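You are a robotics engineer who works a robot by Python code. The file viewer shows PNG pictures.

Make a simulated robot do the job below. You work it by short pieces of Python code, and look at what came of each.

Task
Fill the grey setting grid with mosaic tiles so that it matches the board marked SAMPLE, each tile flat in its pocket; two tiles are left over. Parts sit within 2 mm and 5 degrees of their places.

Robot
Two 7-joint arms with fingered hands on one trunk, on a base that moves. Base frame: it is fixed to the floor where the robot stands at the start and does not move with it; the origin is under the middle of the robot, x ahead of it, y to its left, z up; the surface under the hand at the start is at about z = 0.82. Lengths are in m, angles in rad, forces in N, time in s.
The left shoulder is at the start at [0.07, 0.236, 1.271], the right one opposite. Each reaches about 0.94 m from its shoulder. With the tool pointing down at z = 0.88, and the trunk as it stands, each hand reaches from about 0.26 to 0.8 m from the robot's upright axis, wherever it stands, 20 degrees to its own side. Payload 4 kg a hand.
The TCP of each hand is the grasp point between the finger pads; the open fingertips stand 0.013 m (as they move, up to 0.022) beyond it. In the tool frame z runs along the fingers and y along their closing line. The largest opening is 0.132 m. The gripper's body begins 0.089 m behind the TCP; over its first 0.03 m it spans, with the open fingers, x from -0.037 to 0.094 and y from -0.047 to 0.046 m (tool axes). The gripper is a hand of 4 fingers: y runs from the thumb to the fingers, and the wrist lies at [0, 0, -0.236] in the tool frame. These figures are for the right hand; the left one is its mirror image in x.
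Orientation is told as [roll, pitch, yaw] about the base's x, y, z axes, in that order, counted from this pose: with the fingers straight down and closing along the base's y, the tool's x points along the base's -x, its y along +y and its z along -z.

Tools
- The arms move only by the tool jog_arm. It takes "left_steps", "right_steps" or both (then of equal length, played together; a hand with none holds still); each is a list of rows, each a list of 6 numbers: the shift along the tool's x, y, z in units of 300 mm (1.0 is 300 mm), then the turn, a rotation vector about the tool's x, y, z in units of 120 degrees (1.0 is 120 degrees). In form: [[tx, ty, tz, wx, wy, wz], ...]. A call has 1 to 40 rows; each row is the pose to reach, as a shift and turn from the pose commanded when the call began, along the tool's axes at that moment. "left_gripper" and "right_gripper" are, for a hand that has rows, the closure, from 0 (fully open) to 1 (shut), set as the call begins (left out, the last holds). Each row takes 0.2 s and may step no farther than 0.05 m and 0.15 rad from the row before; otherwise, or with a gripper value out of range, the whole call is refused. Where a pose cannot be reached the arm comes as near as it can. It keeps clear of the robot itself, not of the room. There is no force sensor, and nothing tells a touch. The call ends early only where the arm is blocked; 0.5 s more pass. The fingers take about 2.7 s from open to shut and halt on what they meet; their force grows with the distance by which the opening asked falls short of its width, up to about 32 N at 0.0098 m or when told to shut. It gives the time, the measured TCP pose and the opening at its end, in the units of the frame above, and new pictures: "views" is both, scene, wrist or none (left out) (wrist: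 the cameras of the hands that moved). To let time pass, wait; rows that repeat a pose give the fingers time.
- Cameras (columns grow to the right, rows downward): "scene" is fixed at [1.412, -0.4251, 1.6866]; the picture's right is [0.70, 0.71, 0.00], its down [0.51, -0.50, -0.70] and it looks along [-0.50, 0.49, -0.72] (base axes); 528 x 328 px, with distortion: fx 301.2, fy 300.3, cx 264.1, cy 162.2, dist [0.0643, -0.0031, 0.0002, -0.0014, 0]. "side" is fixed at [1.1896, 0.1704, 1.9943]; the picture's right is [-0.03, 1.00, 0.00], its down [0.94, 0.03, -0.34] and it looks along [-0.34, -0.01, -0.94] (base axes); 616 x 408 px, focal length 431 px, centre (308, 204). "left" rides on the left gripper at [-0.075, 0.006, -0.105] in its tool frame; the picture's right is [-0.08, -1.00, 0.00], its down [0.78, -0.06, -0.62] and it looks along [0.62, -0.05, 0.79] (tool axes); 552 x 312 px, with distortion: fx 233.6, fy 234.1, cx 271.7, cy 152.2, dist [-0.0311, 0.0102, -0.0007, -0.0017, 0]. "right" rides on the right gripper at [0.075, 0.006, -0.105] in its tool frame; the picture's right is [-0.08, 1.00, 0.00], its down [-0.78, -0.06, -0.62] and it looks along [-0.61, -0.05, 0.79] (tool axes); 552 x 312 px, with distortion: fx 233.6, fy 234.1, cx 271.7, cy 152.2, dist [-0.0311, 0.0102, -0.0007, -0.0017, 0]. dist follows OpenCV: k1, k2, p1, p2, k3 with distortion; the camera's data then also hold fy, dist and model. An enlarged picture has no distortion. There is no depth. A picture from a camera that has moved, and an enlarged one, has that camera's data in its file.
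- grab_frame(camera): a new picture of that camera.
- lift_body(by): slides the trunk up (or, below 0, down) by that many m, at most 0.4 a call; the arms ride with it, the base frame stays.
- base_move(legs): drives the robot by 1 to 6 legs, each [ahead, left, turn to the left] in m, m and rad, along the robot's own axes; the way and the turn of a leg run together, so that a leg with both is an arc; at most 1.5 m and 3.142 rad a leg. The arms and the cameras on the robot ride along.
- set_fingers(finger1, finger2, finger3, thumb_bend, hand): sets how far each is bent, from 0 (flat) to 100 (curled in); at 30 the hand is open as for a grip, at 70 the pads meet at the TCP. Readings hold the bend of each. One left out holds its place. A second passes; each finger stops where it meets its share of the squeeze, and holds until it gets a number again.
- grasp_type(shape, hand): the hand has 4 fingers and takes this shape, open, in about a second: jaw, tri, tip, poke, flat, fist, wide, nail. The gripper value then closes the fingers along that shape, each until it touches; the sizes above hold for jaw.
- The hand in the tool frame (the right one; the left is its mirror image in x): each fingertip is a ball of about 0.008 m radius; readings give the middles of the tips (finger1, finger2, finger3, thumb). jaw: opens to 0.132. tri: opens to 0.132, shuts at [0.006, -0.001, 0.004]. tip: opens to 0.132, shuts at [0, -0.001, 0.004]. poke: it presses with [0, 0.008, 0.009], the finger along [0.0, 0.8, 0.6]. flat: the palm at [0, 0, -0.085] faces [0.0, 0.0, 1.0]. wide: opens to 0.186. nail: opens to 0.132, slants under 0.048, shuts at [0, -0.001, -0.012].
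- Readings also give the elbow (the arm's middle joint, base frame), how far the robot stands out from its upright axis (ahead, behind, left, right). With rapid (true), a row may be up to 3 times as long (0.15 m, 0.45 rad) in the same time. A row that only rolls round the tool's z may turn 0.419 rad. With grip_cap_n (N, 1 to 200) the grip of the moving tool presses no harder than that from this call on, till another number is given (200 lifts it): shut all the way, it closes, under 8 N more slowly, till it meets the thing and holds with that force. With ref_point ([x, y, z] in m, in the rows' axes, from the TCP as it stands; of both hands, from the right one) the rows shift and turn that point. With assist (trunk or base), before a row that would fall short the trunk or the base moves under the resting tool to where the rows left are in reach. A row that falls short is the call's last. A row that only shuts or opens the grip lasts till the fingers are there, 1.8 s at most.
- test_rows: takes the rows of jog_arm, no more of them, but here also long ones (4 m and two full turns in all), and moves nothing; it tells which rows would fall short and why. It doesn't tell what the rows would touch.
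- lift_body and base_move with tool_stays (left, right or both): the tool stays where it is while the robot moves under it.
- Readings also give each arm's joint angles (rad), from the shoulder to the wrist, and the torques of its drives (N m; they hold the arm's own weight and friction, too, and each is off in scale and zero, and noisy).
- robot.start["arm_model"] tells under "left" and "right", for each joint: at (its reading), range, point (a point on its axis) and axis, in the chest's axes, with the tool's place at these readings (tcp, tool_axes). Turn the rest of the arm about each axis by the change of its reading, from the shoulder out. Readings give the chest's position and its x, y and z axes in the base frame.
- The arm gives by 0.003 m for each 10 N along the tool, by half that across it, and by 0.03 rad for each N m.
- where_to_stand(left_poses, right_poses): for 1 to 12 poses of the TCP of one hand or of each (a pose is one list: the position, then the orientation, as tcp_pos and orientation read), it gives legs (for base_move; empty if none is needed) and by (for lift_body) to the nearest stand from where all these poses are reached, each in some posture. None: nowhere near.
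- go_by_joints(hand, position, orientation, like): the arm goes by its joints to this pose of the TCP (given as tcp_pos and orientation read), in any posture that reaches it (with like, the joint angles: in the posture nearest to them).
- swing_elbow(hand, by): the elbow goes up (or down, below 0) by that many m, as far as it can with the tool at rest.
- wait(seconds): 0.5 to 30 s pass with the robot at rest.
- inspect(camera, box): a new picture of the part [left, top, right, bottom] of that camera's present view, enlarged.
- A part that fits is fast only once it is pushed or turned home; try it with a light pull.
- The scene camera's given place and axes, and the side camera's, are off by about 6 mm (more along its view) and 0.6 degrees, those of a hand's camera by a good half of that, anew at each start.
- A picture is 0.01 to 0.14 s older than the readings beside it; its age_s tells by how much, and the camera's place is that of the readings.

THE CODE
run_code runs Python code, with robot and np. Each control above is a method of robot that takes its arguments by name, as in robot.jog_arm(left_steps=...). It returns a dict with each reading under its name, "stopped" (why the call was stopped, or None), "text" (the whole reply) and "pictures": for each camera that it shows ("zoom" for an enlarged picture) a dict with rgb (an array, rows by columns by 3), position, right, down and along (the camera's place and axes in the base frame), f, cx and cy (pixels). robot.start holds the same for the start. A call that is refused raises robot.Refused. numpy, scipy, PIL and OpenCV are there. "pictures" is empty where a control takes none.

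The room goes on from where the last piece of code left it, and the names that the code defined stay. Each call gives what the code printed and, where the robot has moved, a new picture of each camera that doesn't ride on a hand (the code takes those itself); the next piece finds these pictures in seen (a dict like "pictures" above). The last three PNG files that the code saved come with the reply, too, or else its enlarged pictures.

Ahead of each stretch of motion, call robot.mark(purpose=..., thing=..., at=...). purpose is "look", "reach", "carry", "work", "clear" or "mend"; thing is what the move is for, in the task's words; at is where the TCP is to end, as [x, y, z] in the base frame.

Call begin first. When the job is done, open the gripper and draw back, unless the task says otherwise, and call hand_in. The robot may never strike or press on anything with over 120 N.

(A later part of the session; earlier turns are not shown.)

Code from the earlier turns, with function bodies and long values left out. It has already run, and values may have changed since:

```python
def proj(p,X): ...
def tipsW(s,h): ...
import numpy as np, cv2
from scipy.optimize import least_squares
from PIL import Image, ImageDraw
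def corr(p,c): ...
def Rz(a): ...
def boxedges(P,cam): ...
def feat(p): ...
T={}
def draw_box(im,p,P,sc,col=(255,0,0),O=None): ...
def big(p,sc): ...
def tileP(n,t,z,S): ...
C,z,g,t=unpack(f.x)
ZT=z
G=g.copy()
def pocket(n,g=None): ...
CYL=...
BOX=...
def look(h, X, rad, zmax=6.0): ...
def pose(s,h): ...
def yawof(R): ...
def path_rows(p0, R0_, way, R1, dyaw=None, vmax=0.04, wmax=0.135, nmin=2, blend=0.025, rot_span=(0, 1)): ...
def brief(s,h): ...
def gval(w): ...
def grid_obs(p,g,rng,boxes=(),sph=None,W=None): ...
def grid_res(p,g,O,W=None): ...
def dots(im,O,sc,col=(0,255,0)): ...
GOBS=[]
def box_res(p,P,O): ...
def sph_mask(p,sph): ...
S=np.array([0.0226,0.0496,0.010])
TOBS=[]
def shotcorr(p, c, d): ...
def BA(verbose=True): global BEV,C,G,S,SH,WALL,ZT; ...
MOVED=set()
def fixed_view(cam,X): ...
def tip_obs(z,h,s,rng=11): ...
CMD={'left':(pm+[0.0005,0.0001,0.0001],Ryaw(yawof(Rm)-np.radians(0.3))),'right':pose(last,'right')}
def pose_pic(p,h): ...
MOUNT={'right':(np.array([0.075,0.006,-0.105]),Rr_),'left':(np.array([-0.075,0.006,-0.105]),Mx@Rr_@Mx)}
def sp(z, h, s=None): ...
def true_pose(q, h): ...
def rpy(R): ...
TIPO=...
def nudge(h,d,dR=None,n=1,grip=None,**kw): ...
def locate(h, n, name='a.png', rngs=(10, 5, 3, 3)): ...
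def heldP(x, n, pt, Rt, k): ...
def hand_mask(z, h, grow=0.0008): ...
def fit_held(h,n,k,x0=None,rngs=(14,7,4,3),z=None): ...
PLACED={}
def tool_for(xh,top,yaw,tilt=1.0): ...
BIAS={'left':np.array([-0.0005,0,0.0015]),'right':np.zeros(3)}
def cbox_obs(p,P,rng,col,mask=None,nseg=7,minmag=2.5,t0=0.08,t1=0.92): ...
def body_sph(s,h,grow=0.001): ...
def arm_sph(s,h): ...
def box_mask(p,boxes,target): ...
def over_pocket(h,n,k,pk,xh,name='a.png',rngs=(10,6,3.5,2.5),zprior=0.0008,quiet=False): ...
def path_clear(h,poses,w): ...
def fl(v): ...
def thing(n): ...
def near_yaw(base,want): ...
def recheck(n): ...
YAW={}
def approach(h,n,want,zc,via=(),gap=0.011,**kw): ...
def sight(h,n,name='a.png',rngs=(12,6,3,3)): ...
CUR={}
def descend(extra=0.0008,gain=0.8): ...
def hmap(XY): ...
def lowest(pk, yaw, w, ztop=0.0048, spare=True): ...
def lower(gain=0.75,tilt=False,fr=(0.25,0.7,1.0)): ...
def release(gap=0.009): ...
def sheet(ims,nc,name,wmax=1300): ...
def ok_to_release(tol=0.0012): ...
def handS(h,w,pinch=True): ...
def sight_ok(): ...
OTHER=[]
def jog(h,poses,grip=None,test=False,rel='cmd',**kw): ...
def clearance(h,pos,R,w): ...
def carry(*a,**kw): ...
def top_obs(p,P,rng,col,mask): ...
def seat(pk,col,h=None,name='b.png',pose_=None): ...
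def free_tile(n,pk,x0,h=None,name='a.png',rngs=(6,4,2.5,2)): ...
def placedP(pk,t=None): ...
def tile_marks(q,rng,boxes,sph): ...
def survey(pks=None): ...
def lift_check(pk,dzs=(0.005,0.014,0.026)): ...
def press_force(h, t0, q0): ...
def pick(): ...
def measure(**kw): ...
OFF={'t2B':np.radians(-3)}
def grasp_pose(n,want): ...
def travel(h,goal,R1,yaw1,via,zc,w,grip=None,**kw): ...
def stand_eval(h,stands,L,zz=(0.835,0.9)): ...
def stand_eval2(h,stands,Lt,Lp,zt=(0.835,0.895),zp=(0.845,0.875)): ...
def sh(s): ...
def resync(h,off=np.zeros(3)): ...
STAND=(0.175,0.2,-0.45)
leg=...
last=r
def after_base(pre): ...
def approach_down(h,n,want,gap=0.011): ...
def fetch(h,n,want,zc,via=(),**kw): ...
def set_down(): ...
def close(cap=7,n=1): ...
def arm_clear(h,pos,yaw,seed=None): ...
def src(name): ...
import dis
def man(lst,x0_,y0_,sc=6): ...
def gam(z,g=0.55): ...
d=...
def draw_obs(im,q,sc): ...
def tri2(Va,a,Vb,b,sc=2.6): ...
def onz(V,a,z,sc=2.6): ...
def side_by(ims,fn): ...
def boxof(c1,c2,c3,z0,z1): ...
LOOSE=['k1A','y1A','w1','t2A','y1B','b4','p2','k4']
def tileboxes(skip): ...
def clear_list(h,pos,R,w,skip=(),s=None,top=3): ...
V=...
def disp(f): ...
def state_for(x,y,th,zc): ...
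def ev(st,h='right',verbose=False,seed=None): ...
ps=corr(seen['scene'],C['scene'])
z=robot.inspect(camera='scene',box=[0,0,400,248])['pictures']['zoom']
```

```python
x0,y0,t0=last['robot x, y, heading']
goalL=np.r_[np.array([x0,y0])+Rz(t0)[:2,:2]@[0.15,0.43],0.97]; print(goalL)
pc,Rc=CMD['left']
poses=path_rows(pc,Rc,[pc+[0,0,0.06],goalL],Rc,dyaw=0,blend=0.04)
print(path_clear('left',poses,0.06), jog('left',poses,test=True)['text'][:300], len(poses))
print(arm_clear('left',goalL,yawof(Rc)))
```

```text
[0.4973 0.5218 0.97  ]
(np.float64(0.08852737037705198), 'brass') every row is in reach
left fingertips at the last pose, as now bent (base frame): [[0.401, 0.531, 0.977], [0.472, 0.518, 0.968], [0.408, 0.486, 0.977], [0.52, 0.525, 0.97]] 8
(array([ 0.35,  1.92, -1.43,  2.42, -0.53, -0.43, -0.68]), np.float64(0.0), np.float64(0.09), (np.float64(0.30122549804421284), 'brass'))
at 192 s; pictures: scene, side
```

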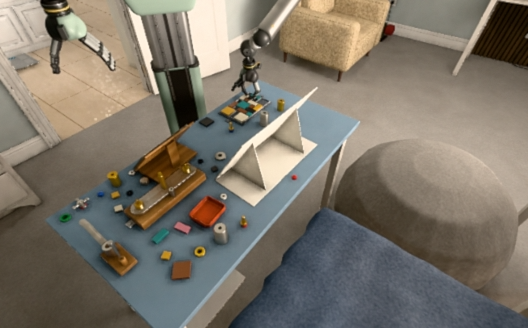

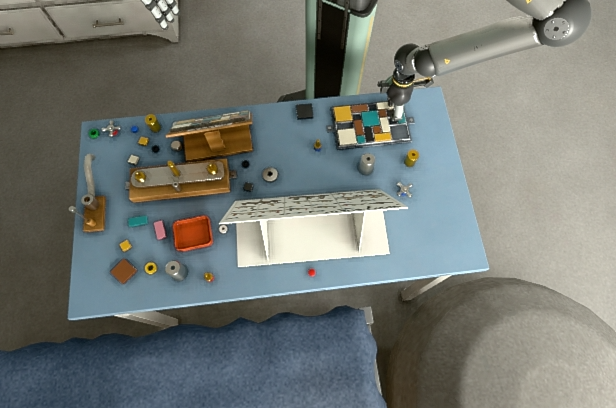

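```python
robot.mark(purpose='clear',thing='small black tile',at=fl(goalL))
r=jog('left',poses)
x0,y0,t0=last['robot x, y, heading']; tgt=(0.175,0.025,0.85); th=tgt[2]-t0
d=Rz(-t0)[:2,:2]@(np.array(tgt[:2])-[x0,y0]); leg=np.linalg.solve(V(th),d); print(leg,th)
```

```text
8 rows l t=194.2 stop=None tcp=[0.4951 0.5234 0.9756] rpy=[ 0.29  0.   98.32] w=0.0308 tips=[-0.0001  0.0242  0.0054] [ 0.0005 -0.0256  0.0025] q=[ 0.96  1.96 -1.86  2.44 -0.78 -0.44 -0.72] chest=1.423 | vs cmd [-2.2  1.6  5.6] [-0.04  0.28 -0.08] vs aim [-2.2  1.6  5.6]
Traceback (most recent call last):
  File "code116", line 4, in <module>
    d=Rz(-t0)[:2,:2]@(np.array(tgt[:2])-[x0,y0]); leg=np.linalg.solve(V(th),d); print(leg,th)
                                                                      ~^^^^
TypeError: 'dict' object is not callable
at 194 s; pictures: scene, side
```

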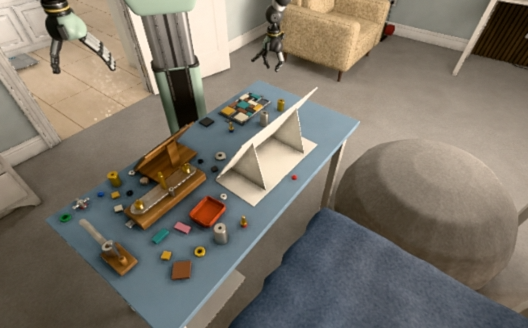

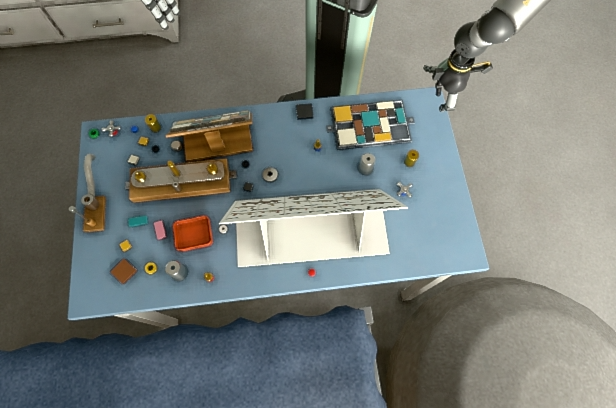

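```python
import types
def gl(co):
    s=set(i.argval for i in dis.get_instructions(co) if i.opname=='LOAD_GLOBAL')
    for c in co.co_consts:
        if hasattr(c,'co_code'): s|=gl(c)
    return s
used=set()
for k_,f_ in list(globals().items()):
    if isinstance(f_,types.FunctionType) and f_.__globals__ is globals(): used|=gl(f_.__code__)
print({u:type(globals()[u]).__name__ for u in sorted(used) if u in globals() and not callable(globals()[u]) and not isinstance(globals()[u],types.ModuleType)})
def Varc(t): return np.array([[np.sin(t),np.cos(t)-1],[1-np.cos(t),np.sin(t)]])/t
leg=np.linalg.solve(Varc(th),d); print(leg,th)
for f_ in np.linspace(0.001,1,9):
    b_=np.array([x0,y0])+Rz(t0)[:2,:2]@(Varc(th*f_)@leg*f_); out=[]
    for h_ in('left','right'):
        p_,R_=pose(last,h_); Rr=Rz(th*f_); p2=np.r_[b_,0]+Rr@(p_-[x0,y0,0]); out.append((p2.round(2),'%.2f %s'%clearance(h_,p2,Rr@R_,0.13)))
    print(b_.round(3),out)
```

```text
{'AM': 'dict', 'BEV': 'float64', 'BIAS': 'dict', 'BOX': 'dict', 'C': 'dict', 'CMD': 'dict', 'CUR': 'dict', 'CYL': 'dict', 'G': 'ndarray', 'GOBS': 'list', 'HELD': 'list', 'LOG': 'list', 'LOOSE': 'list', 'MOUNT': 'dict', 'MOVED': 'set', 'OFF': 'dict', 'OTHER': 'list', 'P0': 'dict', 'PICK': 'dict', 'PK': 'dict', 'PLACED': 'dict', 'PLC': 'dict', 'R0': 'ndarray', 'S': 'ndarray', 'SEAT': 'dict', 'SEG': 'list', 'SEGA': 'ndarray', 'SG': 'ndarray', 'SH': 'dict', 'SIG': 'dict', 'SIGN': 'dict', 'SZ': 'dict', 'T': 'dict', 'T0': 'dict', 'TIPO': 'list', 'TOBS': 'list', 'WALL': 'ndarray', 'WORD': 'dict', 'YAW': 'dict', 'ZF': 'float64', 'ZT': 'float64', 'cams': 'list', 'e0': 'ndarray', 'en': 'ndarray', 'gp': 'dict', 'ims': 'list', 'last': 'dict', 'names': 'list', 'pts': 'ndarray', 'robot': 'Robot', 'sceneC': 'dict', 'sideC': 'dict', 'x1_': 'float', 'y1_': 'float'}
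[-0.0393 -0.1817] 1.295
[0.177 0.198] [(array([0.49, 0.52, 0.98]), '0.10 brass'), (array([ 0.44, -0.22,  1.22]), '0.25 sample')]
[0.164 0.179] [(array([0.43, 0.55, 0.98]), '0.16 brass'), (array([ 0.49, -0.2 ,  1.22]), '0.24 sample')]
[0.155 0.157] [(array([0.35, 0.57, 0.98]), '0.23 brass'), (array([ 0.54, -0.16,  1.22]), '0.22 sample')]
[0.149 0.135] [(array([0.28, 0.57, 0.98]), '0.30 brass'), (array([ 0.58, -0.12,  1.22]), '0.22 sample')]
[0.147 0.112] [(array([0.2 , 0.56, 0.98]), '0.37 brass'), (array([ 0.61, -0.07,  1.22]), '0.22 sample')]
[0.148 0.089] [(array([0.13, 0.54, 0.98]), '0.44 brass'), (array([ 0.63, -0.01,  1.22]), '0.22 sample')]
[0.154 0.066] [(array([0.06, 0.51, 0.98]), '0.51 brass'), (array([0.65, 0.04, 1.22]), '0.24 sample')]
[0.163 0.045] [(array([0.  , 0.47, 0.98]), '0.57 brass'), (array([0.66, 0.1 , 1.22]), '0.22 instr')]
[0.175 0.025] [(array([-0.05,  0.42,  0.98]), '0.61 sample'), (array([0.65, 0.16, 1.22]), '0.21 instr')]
at 194 s; pictures: none, as the robot has not moved
```

```python
pg,R,k,w,yaw=grasp_pose('k1A',77.5)
robot.mark(purpose='reach',thing=thing('k1A'),at=fl(pg))
pre={k_:pose(last,k_) for k_ in('left','right')}
r=robot.base_move(legs=[[float(leg[0]),float(leg[1]),float(th)]]); last=r; after_base(pre)
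print(r['stopped'],r['robot x, y, heading'],r['chest position'])
if not r['stopped']:
    z0=last['chest position'][2]; r=robot.lift_body(by=float(1.35-z0)); last=r; dz=last['chest position'][2]-z0
    for k_ in CMD: CMD[k_]=(CMD[k_][0]+[0,0,dz],CMD[k_][1])
    print(r['stopped'],r['chest position'],brief(r,'right'),brief(r,'left'))
    print({k_:((pose(last,k_)[0]-CMD[k_][0])*1000).round(1) for k_ in CMD},BIAS,YAW)
```

```text
73.91115449986306 {'left': array([-0.0475,  0.4258,  0.9685]), 'right': array([0.6558, 0.1589, 1.2165])}
None [0.1685, 0.0237, 0.844] [0.1742, 0.0286, 1.4217]
None [0.1745, 0.0286, 1.3499] r t=199.7 stop=None tcp=[0.6525 0.1587 1.1491] rpy=[ 0.17 -0.06 48.19] w=0.1318 tips=[-0.0001  0.0739  0.0057] [ 0.0002 -0.0742  0.0041] q=[ 2.39  0.92 -2.19  2.24 -1.33  0.4   1.22] chest=1.350 l t=199.7 stop=None tcp=[-0.0508  0.4242  0.9018] rpy=[  0.29   0.06 172.29] w=0.0308 tips=[-0.0001  0.0242  0.0054] [ 0.0005 -0.0256  0.0025] q=[ 0.96  1.97 -1.85  2.44 -0.78 -0.44 -0.72] chest=1.350
{'left': array([-3.3, -1.6,  5.1]), 'right': array([-3.3, -0.2,  4.4])} {'left': array([ 0.0002, -0.0023,  0.0028]), 'right': array([0., 0., 0.])} {'left': np.float64(3.016529422442031), 'right': np.float64(0.8419889999401671)}
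at 200 s; pictures: scene, side
```

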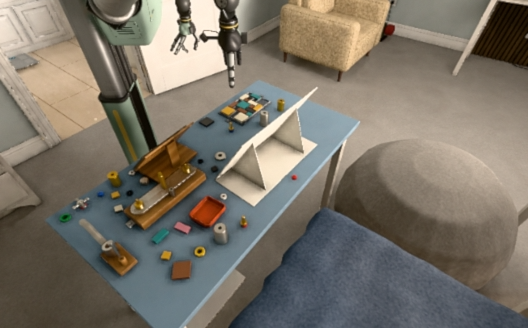

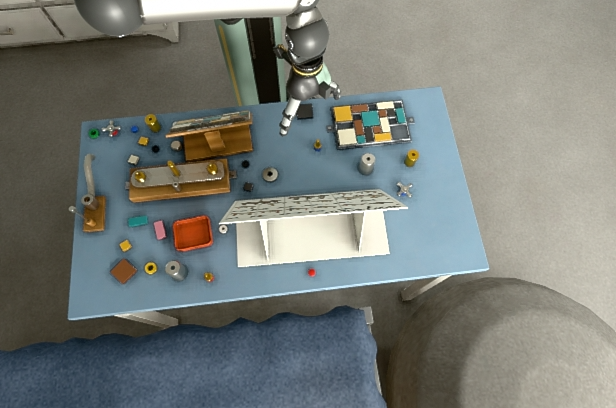

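```python
r=robot.grasp_type(shape='tip',hand='right'); last=r; print(brief(r,'right'),r['right_bend'])
zr=robot.grab_frame(camera='right')['pictures']['right']; zr['cam']='right'
q=corr(zr,C['right']); im=big(zr,2.6); draw_obs(im,q,2.6); d=ImageDraw.Draw(im)
for X_ in tipsW(last,'right'):
    u,v=proj(q,X_)[0]*2.6; rr=0.008*q['f']/((X_-q['position'])@q['along'])*2.6; d.ellipse([u-rr,v-rr,u+rr,v+rr],outline=(255,255,0))
im.save('a.png'); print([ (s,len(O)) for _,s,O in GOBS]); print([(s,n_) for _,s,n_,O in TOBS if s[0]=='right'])
for nm in('grid_obs','rbox_res','ball_res','box_obs'):
    print(src(nm)[1] if src(nm) else disp(globals()[nm]))
```

```text
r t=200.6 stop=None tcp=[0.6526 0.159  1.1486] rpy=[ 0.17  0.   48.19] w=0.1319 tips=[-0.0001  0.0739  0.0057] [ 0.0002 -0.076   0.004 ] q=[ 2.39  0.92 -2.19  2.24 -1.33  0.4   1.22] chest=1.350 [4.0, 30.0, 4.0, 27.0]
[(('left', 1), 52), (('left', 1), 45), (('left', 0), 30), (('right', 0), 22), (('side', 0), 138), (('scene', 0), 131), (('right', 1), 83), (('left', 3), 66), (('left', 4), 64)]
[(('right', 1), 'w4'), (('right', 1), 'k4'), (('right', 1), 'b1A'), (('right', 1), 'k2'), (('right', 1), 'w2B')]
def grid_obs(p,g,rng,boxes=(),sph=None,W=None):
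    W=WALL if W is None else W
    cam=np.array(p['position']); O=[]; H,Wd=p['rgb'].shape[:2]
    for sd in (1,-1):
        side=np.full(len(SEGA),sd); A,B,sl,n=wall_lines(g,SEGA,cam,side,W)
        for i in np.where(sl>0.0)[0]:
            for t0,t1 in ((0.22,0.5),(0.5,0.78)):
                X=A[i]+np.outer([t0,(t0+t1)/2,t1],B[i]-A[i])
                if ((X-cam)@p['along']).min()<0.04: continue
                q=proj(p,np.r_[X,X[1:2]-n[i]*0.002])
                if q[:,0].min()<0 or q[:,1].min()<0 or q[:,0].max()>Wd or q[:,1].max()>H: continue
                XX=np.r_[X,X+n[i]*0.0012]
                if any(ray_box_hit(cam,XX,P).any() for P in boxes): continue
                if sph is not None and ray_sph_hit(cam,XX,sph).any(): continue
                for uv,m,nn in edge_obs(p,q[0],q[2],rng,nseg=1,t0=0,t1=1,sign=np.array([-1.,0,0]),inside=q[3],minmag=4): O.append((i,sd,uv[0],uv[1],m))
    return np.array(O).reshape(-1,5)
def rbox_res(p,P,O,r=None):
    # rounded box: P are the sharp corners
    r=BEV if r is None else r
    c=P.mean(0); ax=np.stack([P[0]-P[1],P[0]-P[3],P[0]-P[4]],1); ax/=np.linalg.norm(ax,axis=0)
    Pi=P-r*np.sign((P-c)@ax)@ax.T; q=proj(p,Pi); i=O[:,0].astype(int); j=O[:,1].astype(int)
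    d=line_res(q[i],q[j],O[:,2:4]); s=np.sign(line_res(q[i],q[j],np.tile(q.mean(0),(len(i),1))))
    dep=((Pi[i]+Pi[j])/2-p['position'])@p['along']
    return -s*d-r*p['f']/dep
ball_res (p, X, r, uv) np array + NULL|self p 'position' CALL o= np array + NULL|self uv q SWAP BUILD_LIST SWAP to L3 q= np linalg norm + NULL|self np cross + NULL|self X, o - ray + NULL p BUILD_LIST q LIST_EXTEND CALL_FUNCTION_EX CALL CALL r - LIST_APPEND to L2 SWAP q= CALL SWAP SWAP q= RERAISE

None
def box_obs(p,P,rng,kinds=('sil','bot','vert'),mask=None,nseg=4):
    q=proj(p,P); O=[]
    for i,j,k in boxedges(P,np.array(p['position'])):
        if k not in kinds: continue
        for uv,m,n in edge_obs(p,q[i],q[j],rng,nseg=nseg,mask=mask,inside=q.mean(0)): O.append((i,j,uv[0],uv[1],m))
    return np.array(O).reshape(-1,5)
at 201 s; pictures: scene, side, a.png
```

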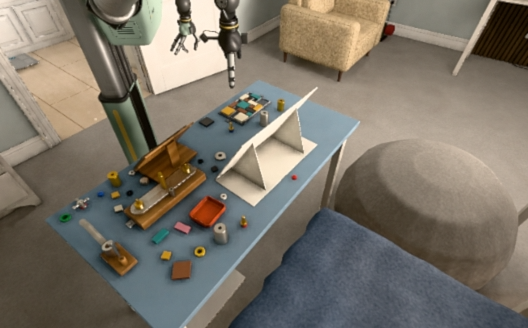

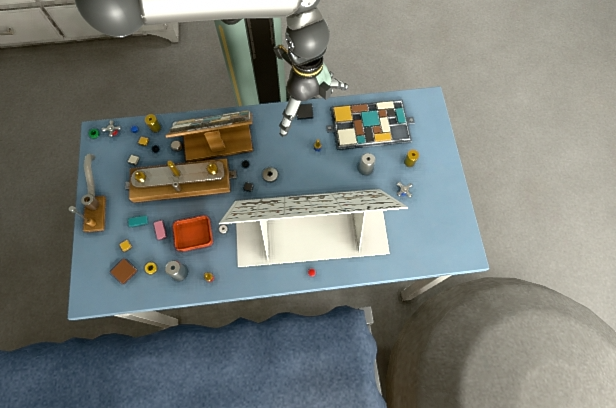

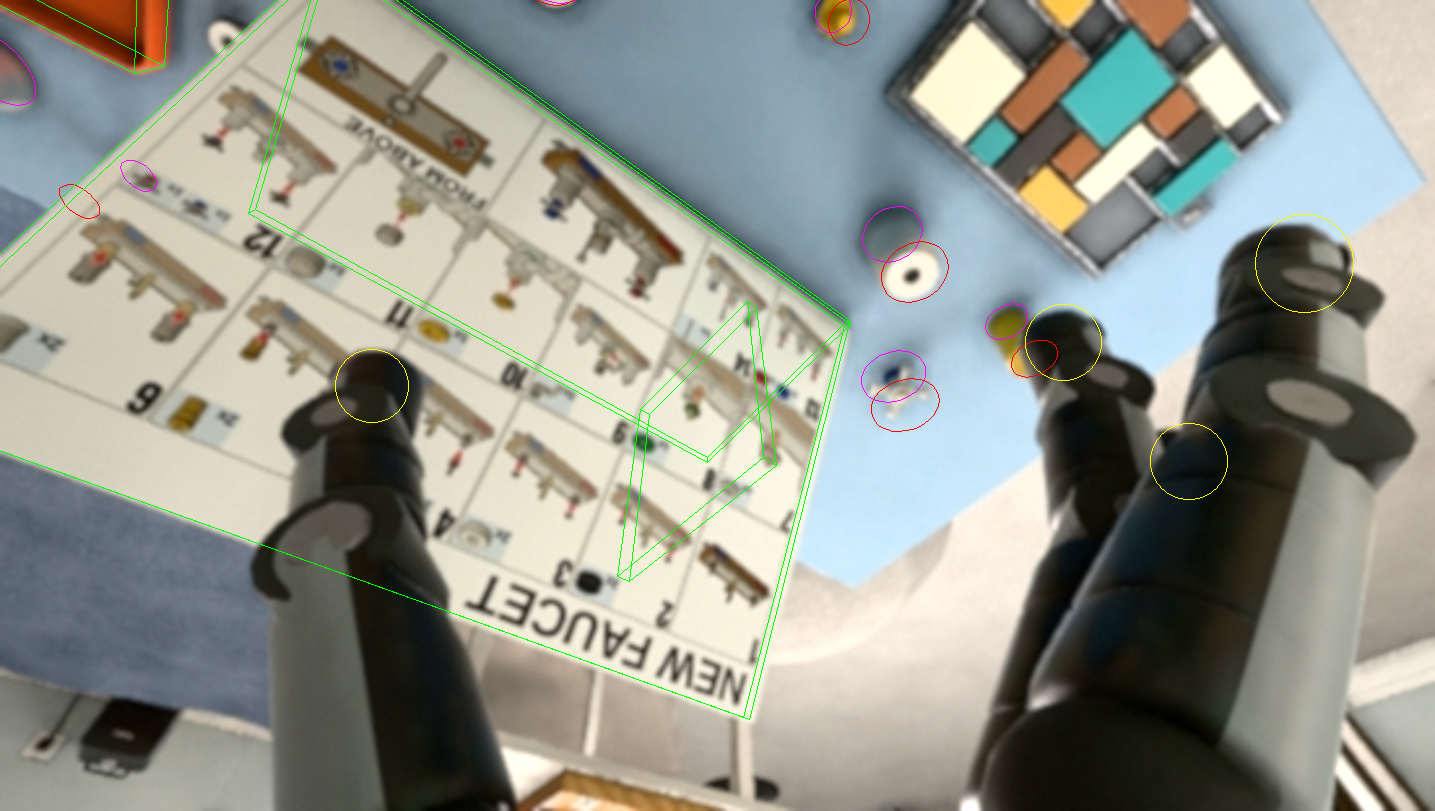

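```python
disp(jog)
zz=look('right',np.r_[G[:2],G[2]],0.10); feat(zz); pl=[placedP(m) for m in PLACED]; sph=body_sph(sp(zz,'right'),'right',0.003)
dd=np.zeros(6)
for r_ in (8,5,3):
    O=grid_obs(shotcorr(zz,C['right'],dd),G,r_,pl,sph); Om=tile_marks(shotcorr(zz,C['right'],dd),r_,[],sph)
    f=least_squares(lambda x:np.concatenate([x/np.r_[[0.002]*3,[0.005]*3],grid_res(shotcorr(zz,C['right'],x),G,O)/0.7]+[box_res(shotcorr(zz,C['right'],x),P_,O_)/1.5 for P_,O_ in Om]),dd,loss='soft_l1',x_scale=1e-3); dd=f.x
print((dd*1000).round(1),len(O),np.sqrt(np.mean(f.fun[6:]**2)))
im=big(zz,2.4); dots(im,O,2.4); [dots(im,O_,2.4,(255,0,255)) for _,O_ in Om]; im.save('a.png'); GR2=(zz,('right',2),O)
pg,R,k,w,yaw=grasp_pose('k1A',77.5); pc,Rc=CMD['right']
BIAS['right']=np.array([-0.001,0,0.003]); goal=pg+[0,0,0.024]-BIAS['right']
way=[np.r_[goal[:2]+[-0.004,0.02],0.95],np.r_[goal[:2],0.89],goal]
poses=path_rows(pc,Rc,way,R,dyaw=yaw-yawof(Rc),rot_span=(0,0.7),blend=0.05); dense=path_rows(pc,Rc,way,R,dyaw=yaw-yawof(Rc),rot_span=(0,0.7),blend=0.05,vmax=0.008)
print(len(poses),[('%.3f %s'%clearance('right',p_,R_,max(0.033,0.132-0.01*i))) for i,(p_,R_) in enumerate(poses)]); print(jog('right',poses,test=True)['text'][:200]); print(arm_clear('right',pg,yaw))
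```

```text
jog (h, poses, grip=None, test=False, rel='cmd', **kw) OTHER EXTENDED_ARG to L10 OTHER 0 UNPACK_SEQUENCE h2, goal= R2= CMD h2 UNPACK_SEQUENCE p2, Rc2= len + NULL poses CALL N= Rot from_matrix + NULL|self R2, Rc2 T @ CALL as_rotvec + NULL|self CALL w= range + NULL N CALL i SWAP BUILD_LIST SWAP to L3 i= 1 np cos + NULL|self np pi i 1 + * N / CALL - 2 / 0.5 * 0.5 i 1 + * N / + LIST_APPEND to L2 fr= i= torows + NULL p2, Rc2 fr f_ SWAP BUILD_LIST SWAP to L7 f_, p2= np array + NULL|self goal CALL p2 - f_ * + Rot from_rotvec + NULL|self w, f_ * CALL as_matrix + NULL|self CALL Rc2 @ BUILD_TUPLE LIST_APPEND to L6 SWAP f_= CALL rows= test to L9 CMD h UNPACK_SEQUENCE p0= Rr= robot test_rows  BUILD_MAP h '_steps' + torows + NULL p0 Rr poses CALL h2 '_steps' + rows BUILD_MAP DICT_MERGE CALL_FUNCTION_EX rows kw, h2 '_steps' + _jog + NULL h, poses grip, test rel BUILD_TUPLE BUILD_MAP kw DICT_MERGE CALL_FUNCTION_EX r= np array + NULL|self goal CALL R2 BUILD_TUPLE CMD h2 OTHER clear + NULL|self CALL print + NULL '   ' brief + NULL r h2 CALL CALL r _jog + NULL h, poses grip, test rel BUILD_TUPLE BUILD_MAP kw DICT_MERGE CALL_FUNCTION_EX SWAP SWAP i= RERAISE SWAP SWAP f_= RERAISE

[ 0.2 -0.1 -1.8  1.3  3.5  2.4] 32 0.40681366238029665
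12 ['0.162 instr', '0.152 instr', '0.136 instr', '0.117 instr', '0.090 sample', '0.053 sample', '0.019 sample', '-0.002 sample', '0.018 sample', '0.023 instr', '0.016 instr', '0.012 instr']
every row is in reach
right fingertips at the last pose, as now bent (base frame): [[0.609, -0.01, 0.869], [0.64, 0.007, 0.854], [0.619, 0.035, 0.869], [0.786, -0.026, 0.855]]
(array([ 0.82,  1.4 , -1.44,  1.97, -1.03, -0.34, -0.05]), np.float64(0.0), np.float64(0.44), (np.float64(0.1014052313478377), 'sample'))
at 201 s; pictures: scene, side, a.png
```

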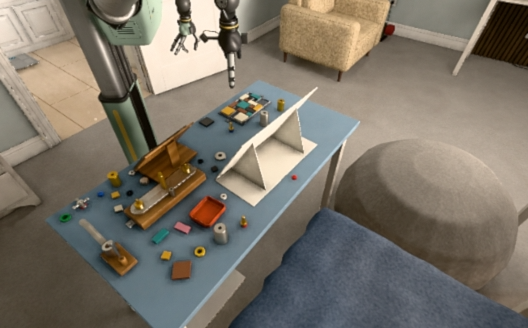

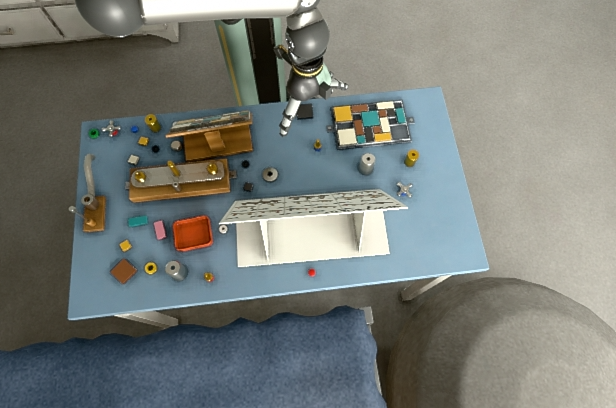

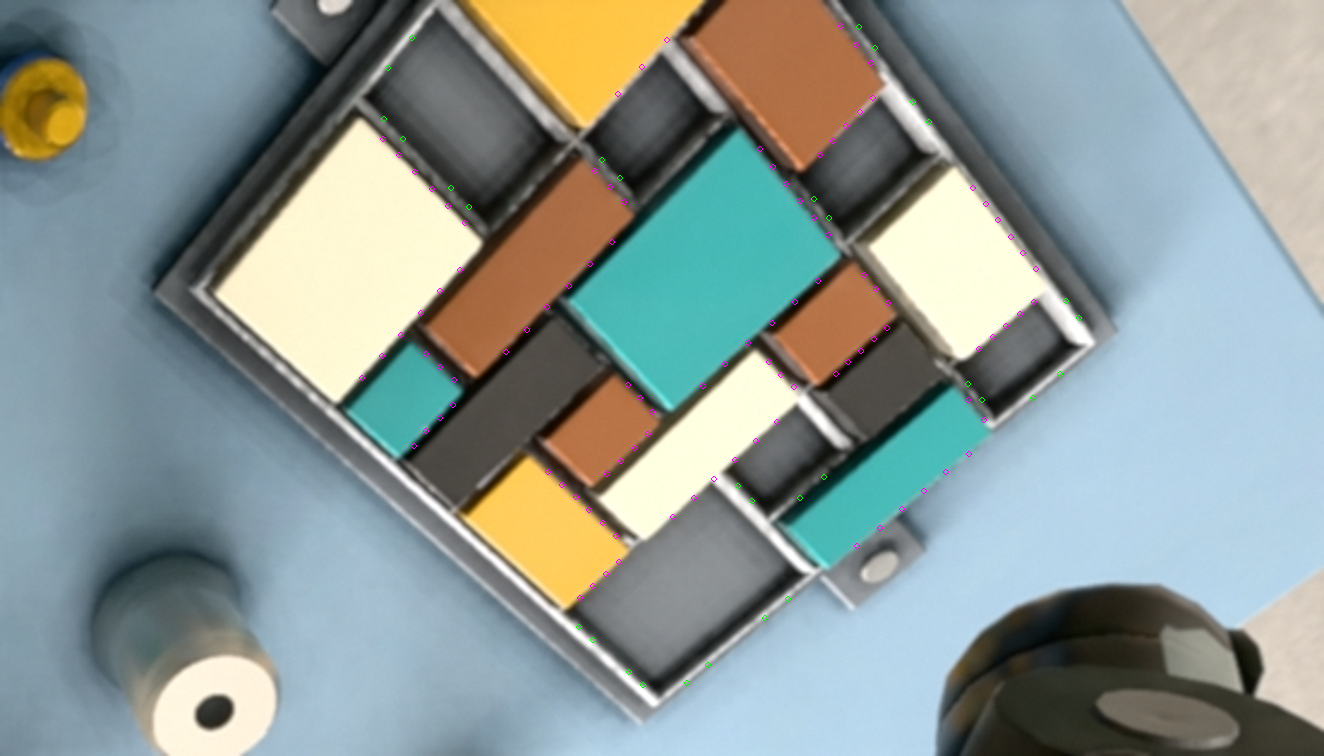

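```python
way=[np.r_[goal[:2]+[-0.003,0.06],0.95],np.r_[goal[:2]+[0,0.002],0.885],goal]
poses=path_rows(pc,Rc,way,R,dyaw=yaw-yawof(Rc),rot_span=(0,0.7),blend=0.04); dense=path_rows(pc,Rc,way,R,dyaw=yaw-yawof(Rc),rot_span=(0,0.7),blend=0.04,vmax=0.008)
cl=[clearance('right',p_+BIAS['right'],R_,max(0.033,0.132-0.01*i)) for i,(p_,R_) in enumerate(poses)]; print(len(poses),['%.3f %s'%c for c in cl],path_clear('right',dense,0.05))
if min(c[0] for c in cl)>0.012:
    robot.mark(purpose='reach',thing=thing('k1A'),at=fl(pg))
    OTHER.append(('left',CMD['left'][0],CMD['left'][1]))
    r=jog('right',poses,gval(w+0.010),left_gripper=0.0); YAW['right']=yaw
    CUR.clear(); CUR.update(h='right',n='k1A',k=k,w=w,pg=pg,R=R)
    pt,Rt=pose(last,'right'); zt=look('right',pt+Rt@[0,0,0.012],0.034); feat(zt)
    ob=tip_obs(zt,'right',sp(zt,'right'),14); q=corr(zt,C['right']); im=big(zt,2.6); d=ImageDraw.Draw(im)
    for _,X_,k_,uv in ob:
        for u,v in uv*2.6: d.ellipse([u-3,v-3,u+3,v+3],outline=(0,255,0))
        u,v=proj(q,X_)[0]*2.6; rr=(0.008 if k_==1 else 0.0092)*q['f']/((X_-q['position'])@q['along'])*2.6; d.ellipse([u-rr,v-rr,u+rr,v+rr],outline=(255,255,0))
    draw_box(im,q,tileP('k1A',T['k1A'],ZT,S),2.6); im.save('a.png')
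```

```text
12 ['0.163 instr', '0.152 instr', '0.135 instr', '0.113 instr', '0.093 instr', '0.068 sample', '0.039 sample', '0.014 sample', '0.021 sample', '0.024 instr', '0.019 instr', '0.015 instr'] (np.float64(0.005369530728132078), 'instr')
12 rows r t=203.9 stop=None tcp=[ 0.7109 -0.0103  0.8585] rpy=[ 0.17 -0.46 77.58] w=0.0326 tips=[0.0004 0.0238 0.0061] [ 0.0004 -0.0264  0.0035] q=[ 1.54  1.43 -2.18  2.05 -0.98 -0.28  0.02] chest=1.349 | vs cmd [-3.1 -0.3  3.1] [0.48 0.07 0.09] vs aim [-3.1 -0.3  3.1]
    l t=203.9 stop=None tcp=[-0.0506  0.4236  0.9033] rpy=[  0.29   0.06 172.29] w=0.1318 tips=[-0.0007  0.0746  0.0042] [-0.0006 -0.0759  0.0036] q=[ 0.97  1.97 -1.85  2.45 -0.79 -0.43 -0.71] chest=1.349
at 204 s; pictures: scene, side, a.png
```

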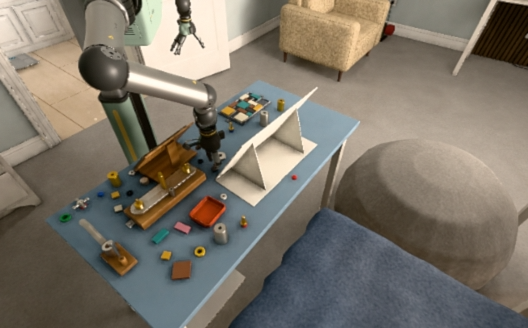

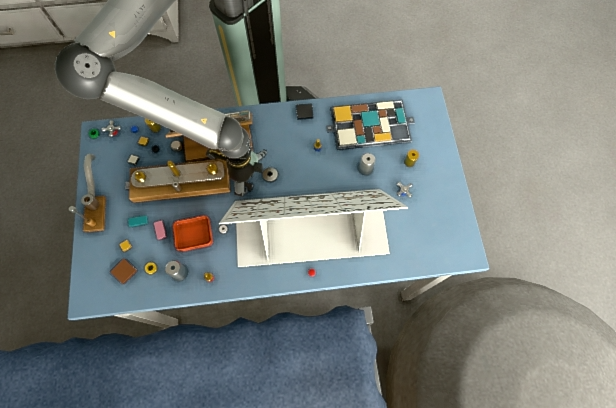

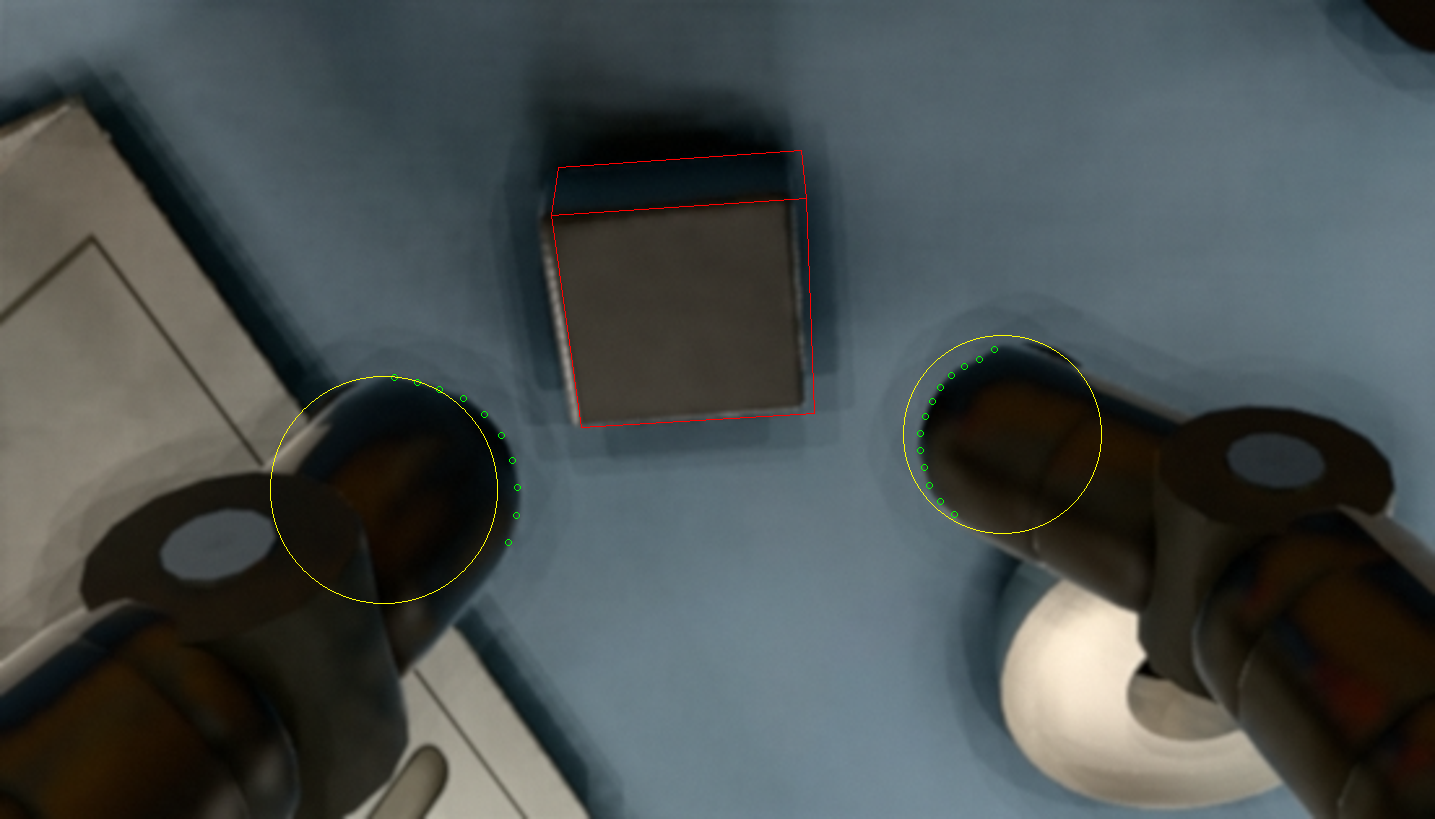

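```python
def assign(q,P,pts_,sc,kinds=('sil','bot','vert')):
    uv=proj(q,P); E=[(i,j) for i,j,k_ in boxedges(P,np.array(q['position'])) if k_ in kinds]; O=[]
    for p_ in np.array(pts_,float)/sc:
        def dd(e):
            a,b=uv[e[0]],uv[e[1]]; t=np.clip((p_-a)@(b-a)/((b-a)@(b-a)),0,1); return np.linalg.norm(a+t*(b-a)-p_)
        e=min(E,key=dd); O.append((*e,*p_,10))
    return np.array(O)
Pk=tileP('k1A',T['k1A'],ZT,S)
x0_,y0_=190,50
big(gam(zt,0.6),6).crop((x0_*6,y0_*6,(x0_+140)*6,(y0_+130)*6)).save('a.png')
# automatic outer edges of the top face: bright bevel outside of the dark face
Oa=cbox_obs(corr(zt,C['right']),Pk,6,'k',mask=None); print(Oa[:,:2].astype(int).tolist(),(Oa[:,2:4]-[x0_,y0_]).round(1)*6)
```

```text
[[0, 1], [0, 1], [0, 1], [0, 1], [0, 1], [0, 1], [0, 1], [1, 5], [2, 3], [2, 3], [2, 3], [2, 3], [2, 3], [2, 3], [2, 3], [3, 0], [3, 0], [3, 0], [3, 0], [3, 0], [3, 0], [3, 0]] [[714.6 585. ]
 [708.  525.6]
 [702.  466.2]
 [696.6 406.8]
 [694.8 347.4]
 [690.  288. ]
 [688.8 228.6]
 [678.6 106.8]
 [130.2 268.2]
 [141.  326.4]
 [151.2 384.6]
 [161.4 443.4]
 [171.  501.6]
 [181.8 559.8]
 [190.8 618.6]
 [276.6 672. ]
 [340.8 666. ]
 [405.  660. ]
 [469.8 654.6]
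 [534.  649.2]
 [598.8 645. ]
 [663.  641.4]]
at 204 s; pictures: a.png
```

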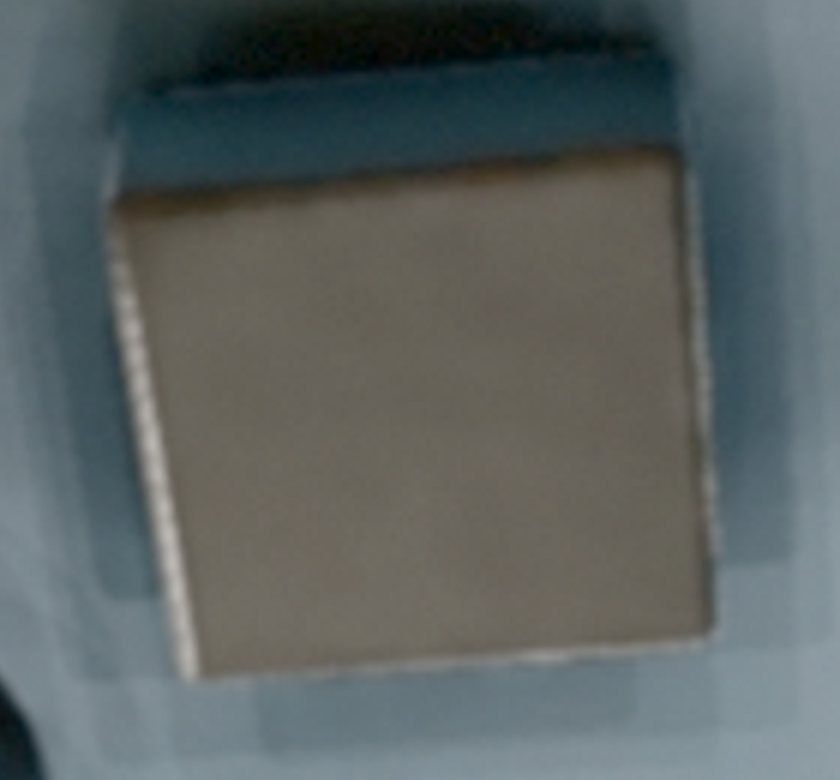

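```python
pp_=np.array([(107,240),(134,420),(172,650),(699,200),(712,420),(720,580),(250,682),(450,666),(660,650),(200,86),(400,66),(600,49)])+[x0_*6,y0_*6]
Ok=assign(corr(zt,C['right']),Pk,pp_,6); print(Ok[:,:2].astype(int).tolist())
bak=dict(C=dict(C),G=G.copy(),ZT=ZT,S=S.copy(),T={k_:v.copy() for k_,v in T.items()})
GOBS.append(GR2); TOBS.append((zt,('right',3),'k1A',Ok)); TIPO.extend(ob)
BA()
print({k_:((T[k_]-bak['T'][k_])*1000).round(1) for k_ in LOOSE}); print(SH[('right',3)]*1000,SH[('right',2)]*1000)
print(np.round(C['left']*1000-bak['C']['left']*1000,2))
q=shotcorr(zt,C['right'],SH[('right',3)]); im=big(gam(zt,0.7),2.4); draw_box(im,q,tileP('k1A',T['k1A'],ZT,S),2.4); d=ImageDraw.Draw(im); q=corr(zt,C['right'])
for _,X_,k_,uv in ob:
    u,v=proj(q,X_)[0]*2.4; rr=(0.008 if k_==1 else 0.0092)*q['f']/((X_-q['position'])@q['along'])*2.4; d.ellipse([u-rr,v-rr,u+rr,v+rr],outline=(255,255,0))
im.save('a.png')
```

```text
[[2, 3], [2, 3], [2, 3], [0, 1], [0, 1], [0, 1], [3, 0], [3, 0], [3, 0], [5, 6], [5, 6], [5, 6]]
side [ 6.5  2.   7.1  3.8  1.8 -6.1] [1.5 1.4 1.2 1.  1.1 0.9]
scene [ -0.5   8.5 -12.2   3.7   1.  -13.6] [1.5 0.9 1.4 0.6 1.  0.8]
left [-1.   0.9 -6.   2.2  0.3  0.5] [0.3 0.3 0.5 1.3 1.4 1.3]
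right [-2.6 -1.9  2.7  6.6 -0.  -5.2] [0.3 0.3 0.6 1.6 1.5 1.4]
ZT 0.81947 0.0005 G [489.8227 349.8175 831.4971 154.391   26.9623] [0.28 0.29 0.44 1.06 0.03] S [22.8006 49.7991 10.0304] wall [1.4528 1.9289 5.    ] bev 0.8731588066097346 [7.7166 9.1099]
rms [0.3 0.3 1.3 0.2 0.1 0.2 0.4 0.9 0.4 0.5 0.3 0.3 0.2 0.3 0.3 0.6 1.  0.6 0.4 0.7 0.6 0.2 0.4 1.2 0.4 0.3 0.2 0.6 0.2 0.5 0.3 0.2 0.4 0.5 1.  1.3 0.2 0.1 0.4
 0.2 0.5 0.4 0.4 0.2 0.3 1.2 0.2 0.2 0.2 0.6 1.3 0.3 1.2 0.7 0.4 0.6 0.3 0.5 0.6 0.4 0.2 0.1 0.7 0.1 0.2 0.9 1.5 0.2 0.7 0.1 1.1 0.3 0.2 0.5 0.4 0.7]
shots rms [0.4256 0.2559 0.3682 0.9107 0.8701 1.3729]
{'k1A': array([ 1. , -0.7, 16.1]), 'y1A': array([ 0.9, -1.4,  0.9]), 'w1': array([ 1. , -1.4,  0.8]), 't2A': array([ 1.3, -1.2,  0.8]), 'y1B': array([ 1.5, -1.2,  0.7]), 'b4': array([ 1.6, -1.1,  0.5]), 'p2': array([ 1.3, -1.1,  0.8]), 'k4': array([ 0.4, -0.6,  0.5])}
[-0.7595  0.334  -0.7859 -0.4187  0.3991  0.4369] [-0.1918  0.1236 -0.2078  0.1046  0.841   2.2502]
[-0.13 -0.1   0.05  0.1   0.43 -0.4 ]
at 204 s; pictures: a.png
```

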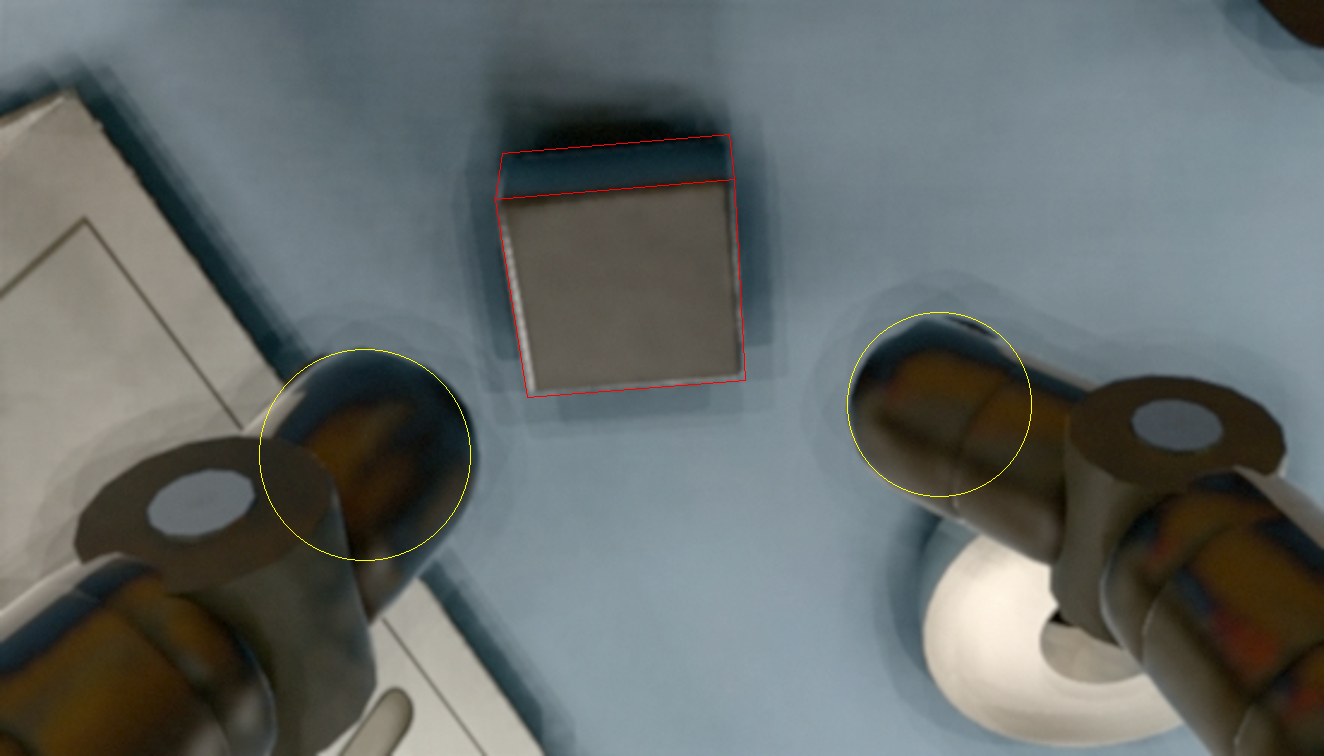

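```python
ZF=G[2]-0.006
for k_ in CYL:
    if CYL[k_][1]<-0.15: CYL[k_]=(CYL[k_][0]+0.001,CYL[k_][1]-0.0013,*CYL[k_][2:])
for k_ in('deck','plate','tabR','stand'): BOX[k_]=(BOX[k_][0]+[0.001,-0.001,0],*BOX[k_][1:])
s='''
def down():
    h=CUR['h']; t0=np.array(last[h+'_joint torques']); descend(); F=press_force(h,t0,None); ht=pose(last,h)[0][2]-ZT; print('  press ~%.1f N'%F); return F,ht
def close_lift(cap=7,holds=3,dzs=(0.0015,0.006,0.014,0.023,0.026)):
    h=CUR['h']; pc,Rc=CMD[h]; MOVED.add(CUR['n'])
    r=jog(h,[(pc,Rc)]*holds+[(pc+[0,0,z_],Rc) for z_ in dzs],1.0,grip_cap_n=cap); print('  bend',r[h+'_bend']); return r
'''
open('lib19.py','w').write(s); exec(s)
OFF['k1A']=np.radians(-2.5); disp(grasp_pose)
pg,R,k,w,yaw=grasp_pose('k1A',77.5); print(np.degrees(yaw),np.degrees(T['k1A'][2]))
pp,RR=true_pose(shotcorr(zt,C['right'],SH[('right',3)]),'right'); CUR.update(pg=pg,R=R,w=w,pp=pp,RR=RR,z=zt,O=Ok)
print('to go',((pg-pp)*1000).round(1),'true-cmd',((pp-CMD['right'][0])*1000).round(1),clear_list('right',pg,R,0.033,skip=('k1A',)))
F,ht=down()
```

```text
grasp_pose (n, want) near_yaw + NULL T n 2 want CALL yaw= int + NULL round + NULL yaw T n 2 - np pi 2 / / CALL CALL 2 % k, yaw= OFF get + NULL|self n 0 CALL + yaw= Ryaw + NULL yaw CALL R= np r_ T n None 2 ZT 0.0145 + BUILD_TUPLE R BUILD_LIST 0, 0.0003, 0 LIST_EXTEND @ + R, k dims + NULL n S CALL 1 k - yaw BUILD_TUPLE

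75.91577053044891 78.41577053044891
to go [  3.3  -1.2 -23.9] true-cmd [-3.3  0.4  2.5] ['-7 ring1 [23, 78, 3]', '2 disc [-23, 78, 3]', '3 instrbase [0, -30, -1]']
4 rows r t=205.5 stop=None tcp=[ 0.7136 -0.0092  0.8326] rpy=[ 0.23 -0.34 76.03] w=0.0332 tips=[-0.0003  0.0237  0.0047] [ 0.0004 -0.0264  0.0035] q=[ 1.48  1.38 -2.2   1.98 -0.89 -0.28  0.02] chest=1.349 | vs cmd [-2.8  1.6  1.9] [0.39 0.14 0.16] vs aim [-2.8  1.6  1.9]
  height over table 13.1 dtorque [-1.9  -0.22 -1.54 -0.4   0.21 -0.02 -0.01]
  press ~6.9 N
at 206 s; pictures: scene, side
```

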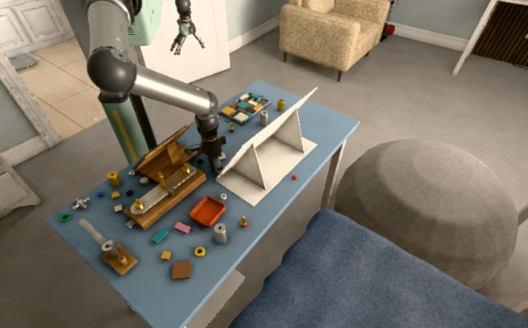

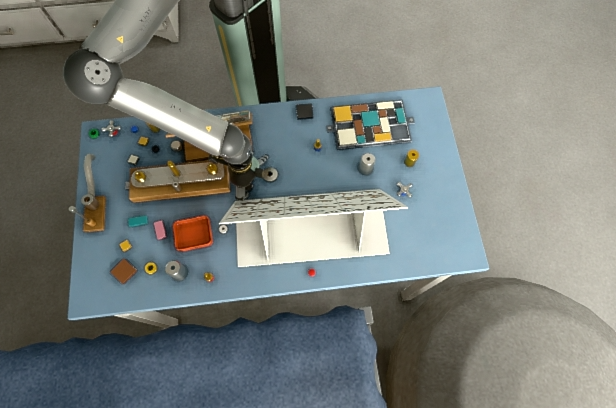

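```python
pt,Rt=pose(last,'right'); zt2=look('right',pt+Rt@[0,0,0.008],0.026); q=corr(zt2,C['right']); im=big(gam(zt2,0.6),2.4)
pt,Rt=pose_pic(zt2,'right'); draw_box(im,q,heldP(np.r_[0,0,0.0045,0,0,0],'k1A',pt,Rt,0)[0],2.4); im.save('a.png')
```

```text
at 206 s; pictures: a.png
```

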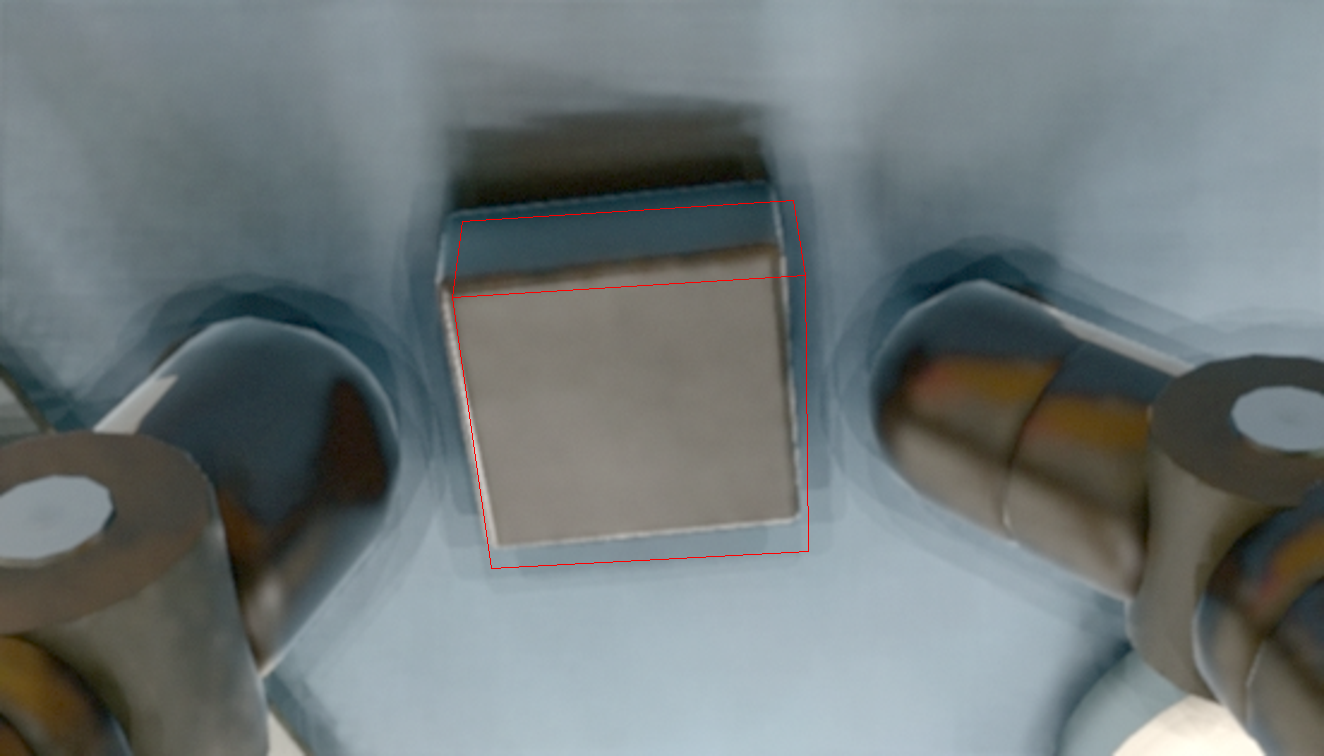

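```python
robot.mark(purpose='carry',thing=thing('k1A'),at=fl(pocket('black1n')+[0,0,0.018]))
r=close_lift(holds=4)
pt,Rt=pose(last,'right'); zh=look('right',pt+Rt@[0,0,0.01],0.024); qh=corr(zh,C['right']); pt,Rt=pose_pic(zh,'right')
Ph=heldP(np.r_[0.001,-0.0005,0.0048,0,0,0],'k1A',pt,Rt,0)[0]; uv=proj(qh,Ph); x0_,y0_=int(uv[:,0].min())-20,int(uv[:,1].min())-20
im=big(gam(zh,0.6),6); d=ImageDraw.Draw(im)
for c in uv*6: d.ellipse([c[0]-3,c[1]-3,c[0]+3,c[1]+3],fill=(255,0,0))
im.crop((x0_*6,y0_*6,(x0_+200)*6,(y0_+200)*6)).save('a.png'); print(x0_,y0_)
```

```text
9 rows r t=207.7 stop=None tcp=[ 0.7144 -0.0103  0.8596] rpy=[ 0.23 -0.34 76.03] w=0.0205 tips=[-0.001   0.0156  0.0051] [ 0.0001 -0.0208  0.0024] q=[ 1.52  1.43 -2.15  2.04 -0.99 -0.27  0.04] chest=1.349 | vs cmd [-2.   0.5  2.9] [0.39 0.14 0.16] vs aim [-2.   0.5  2.9]
  bend [19.0, 66.0, 19.0, 63.0]
167 50
at 208 s; pictures: scene, side, a.png
```

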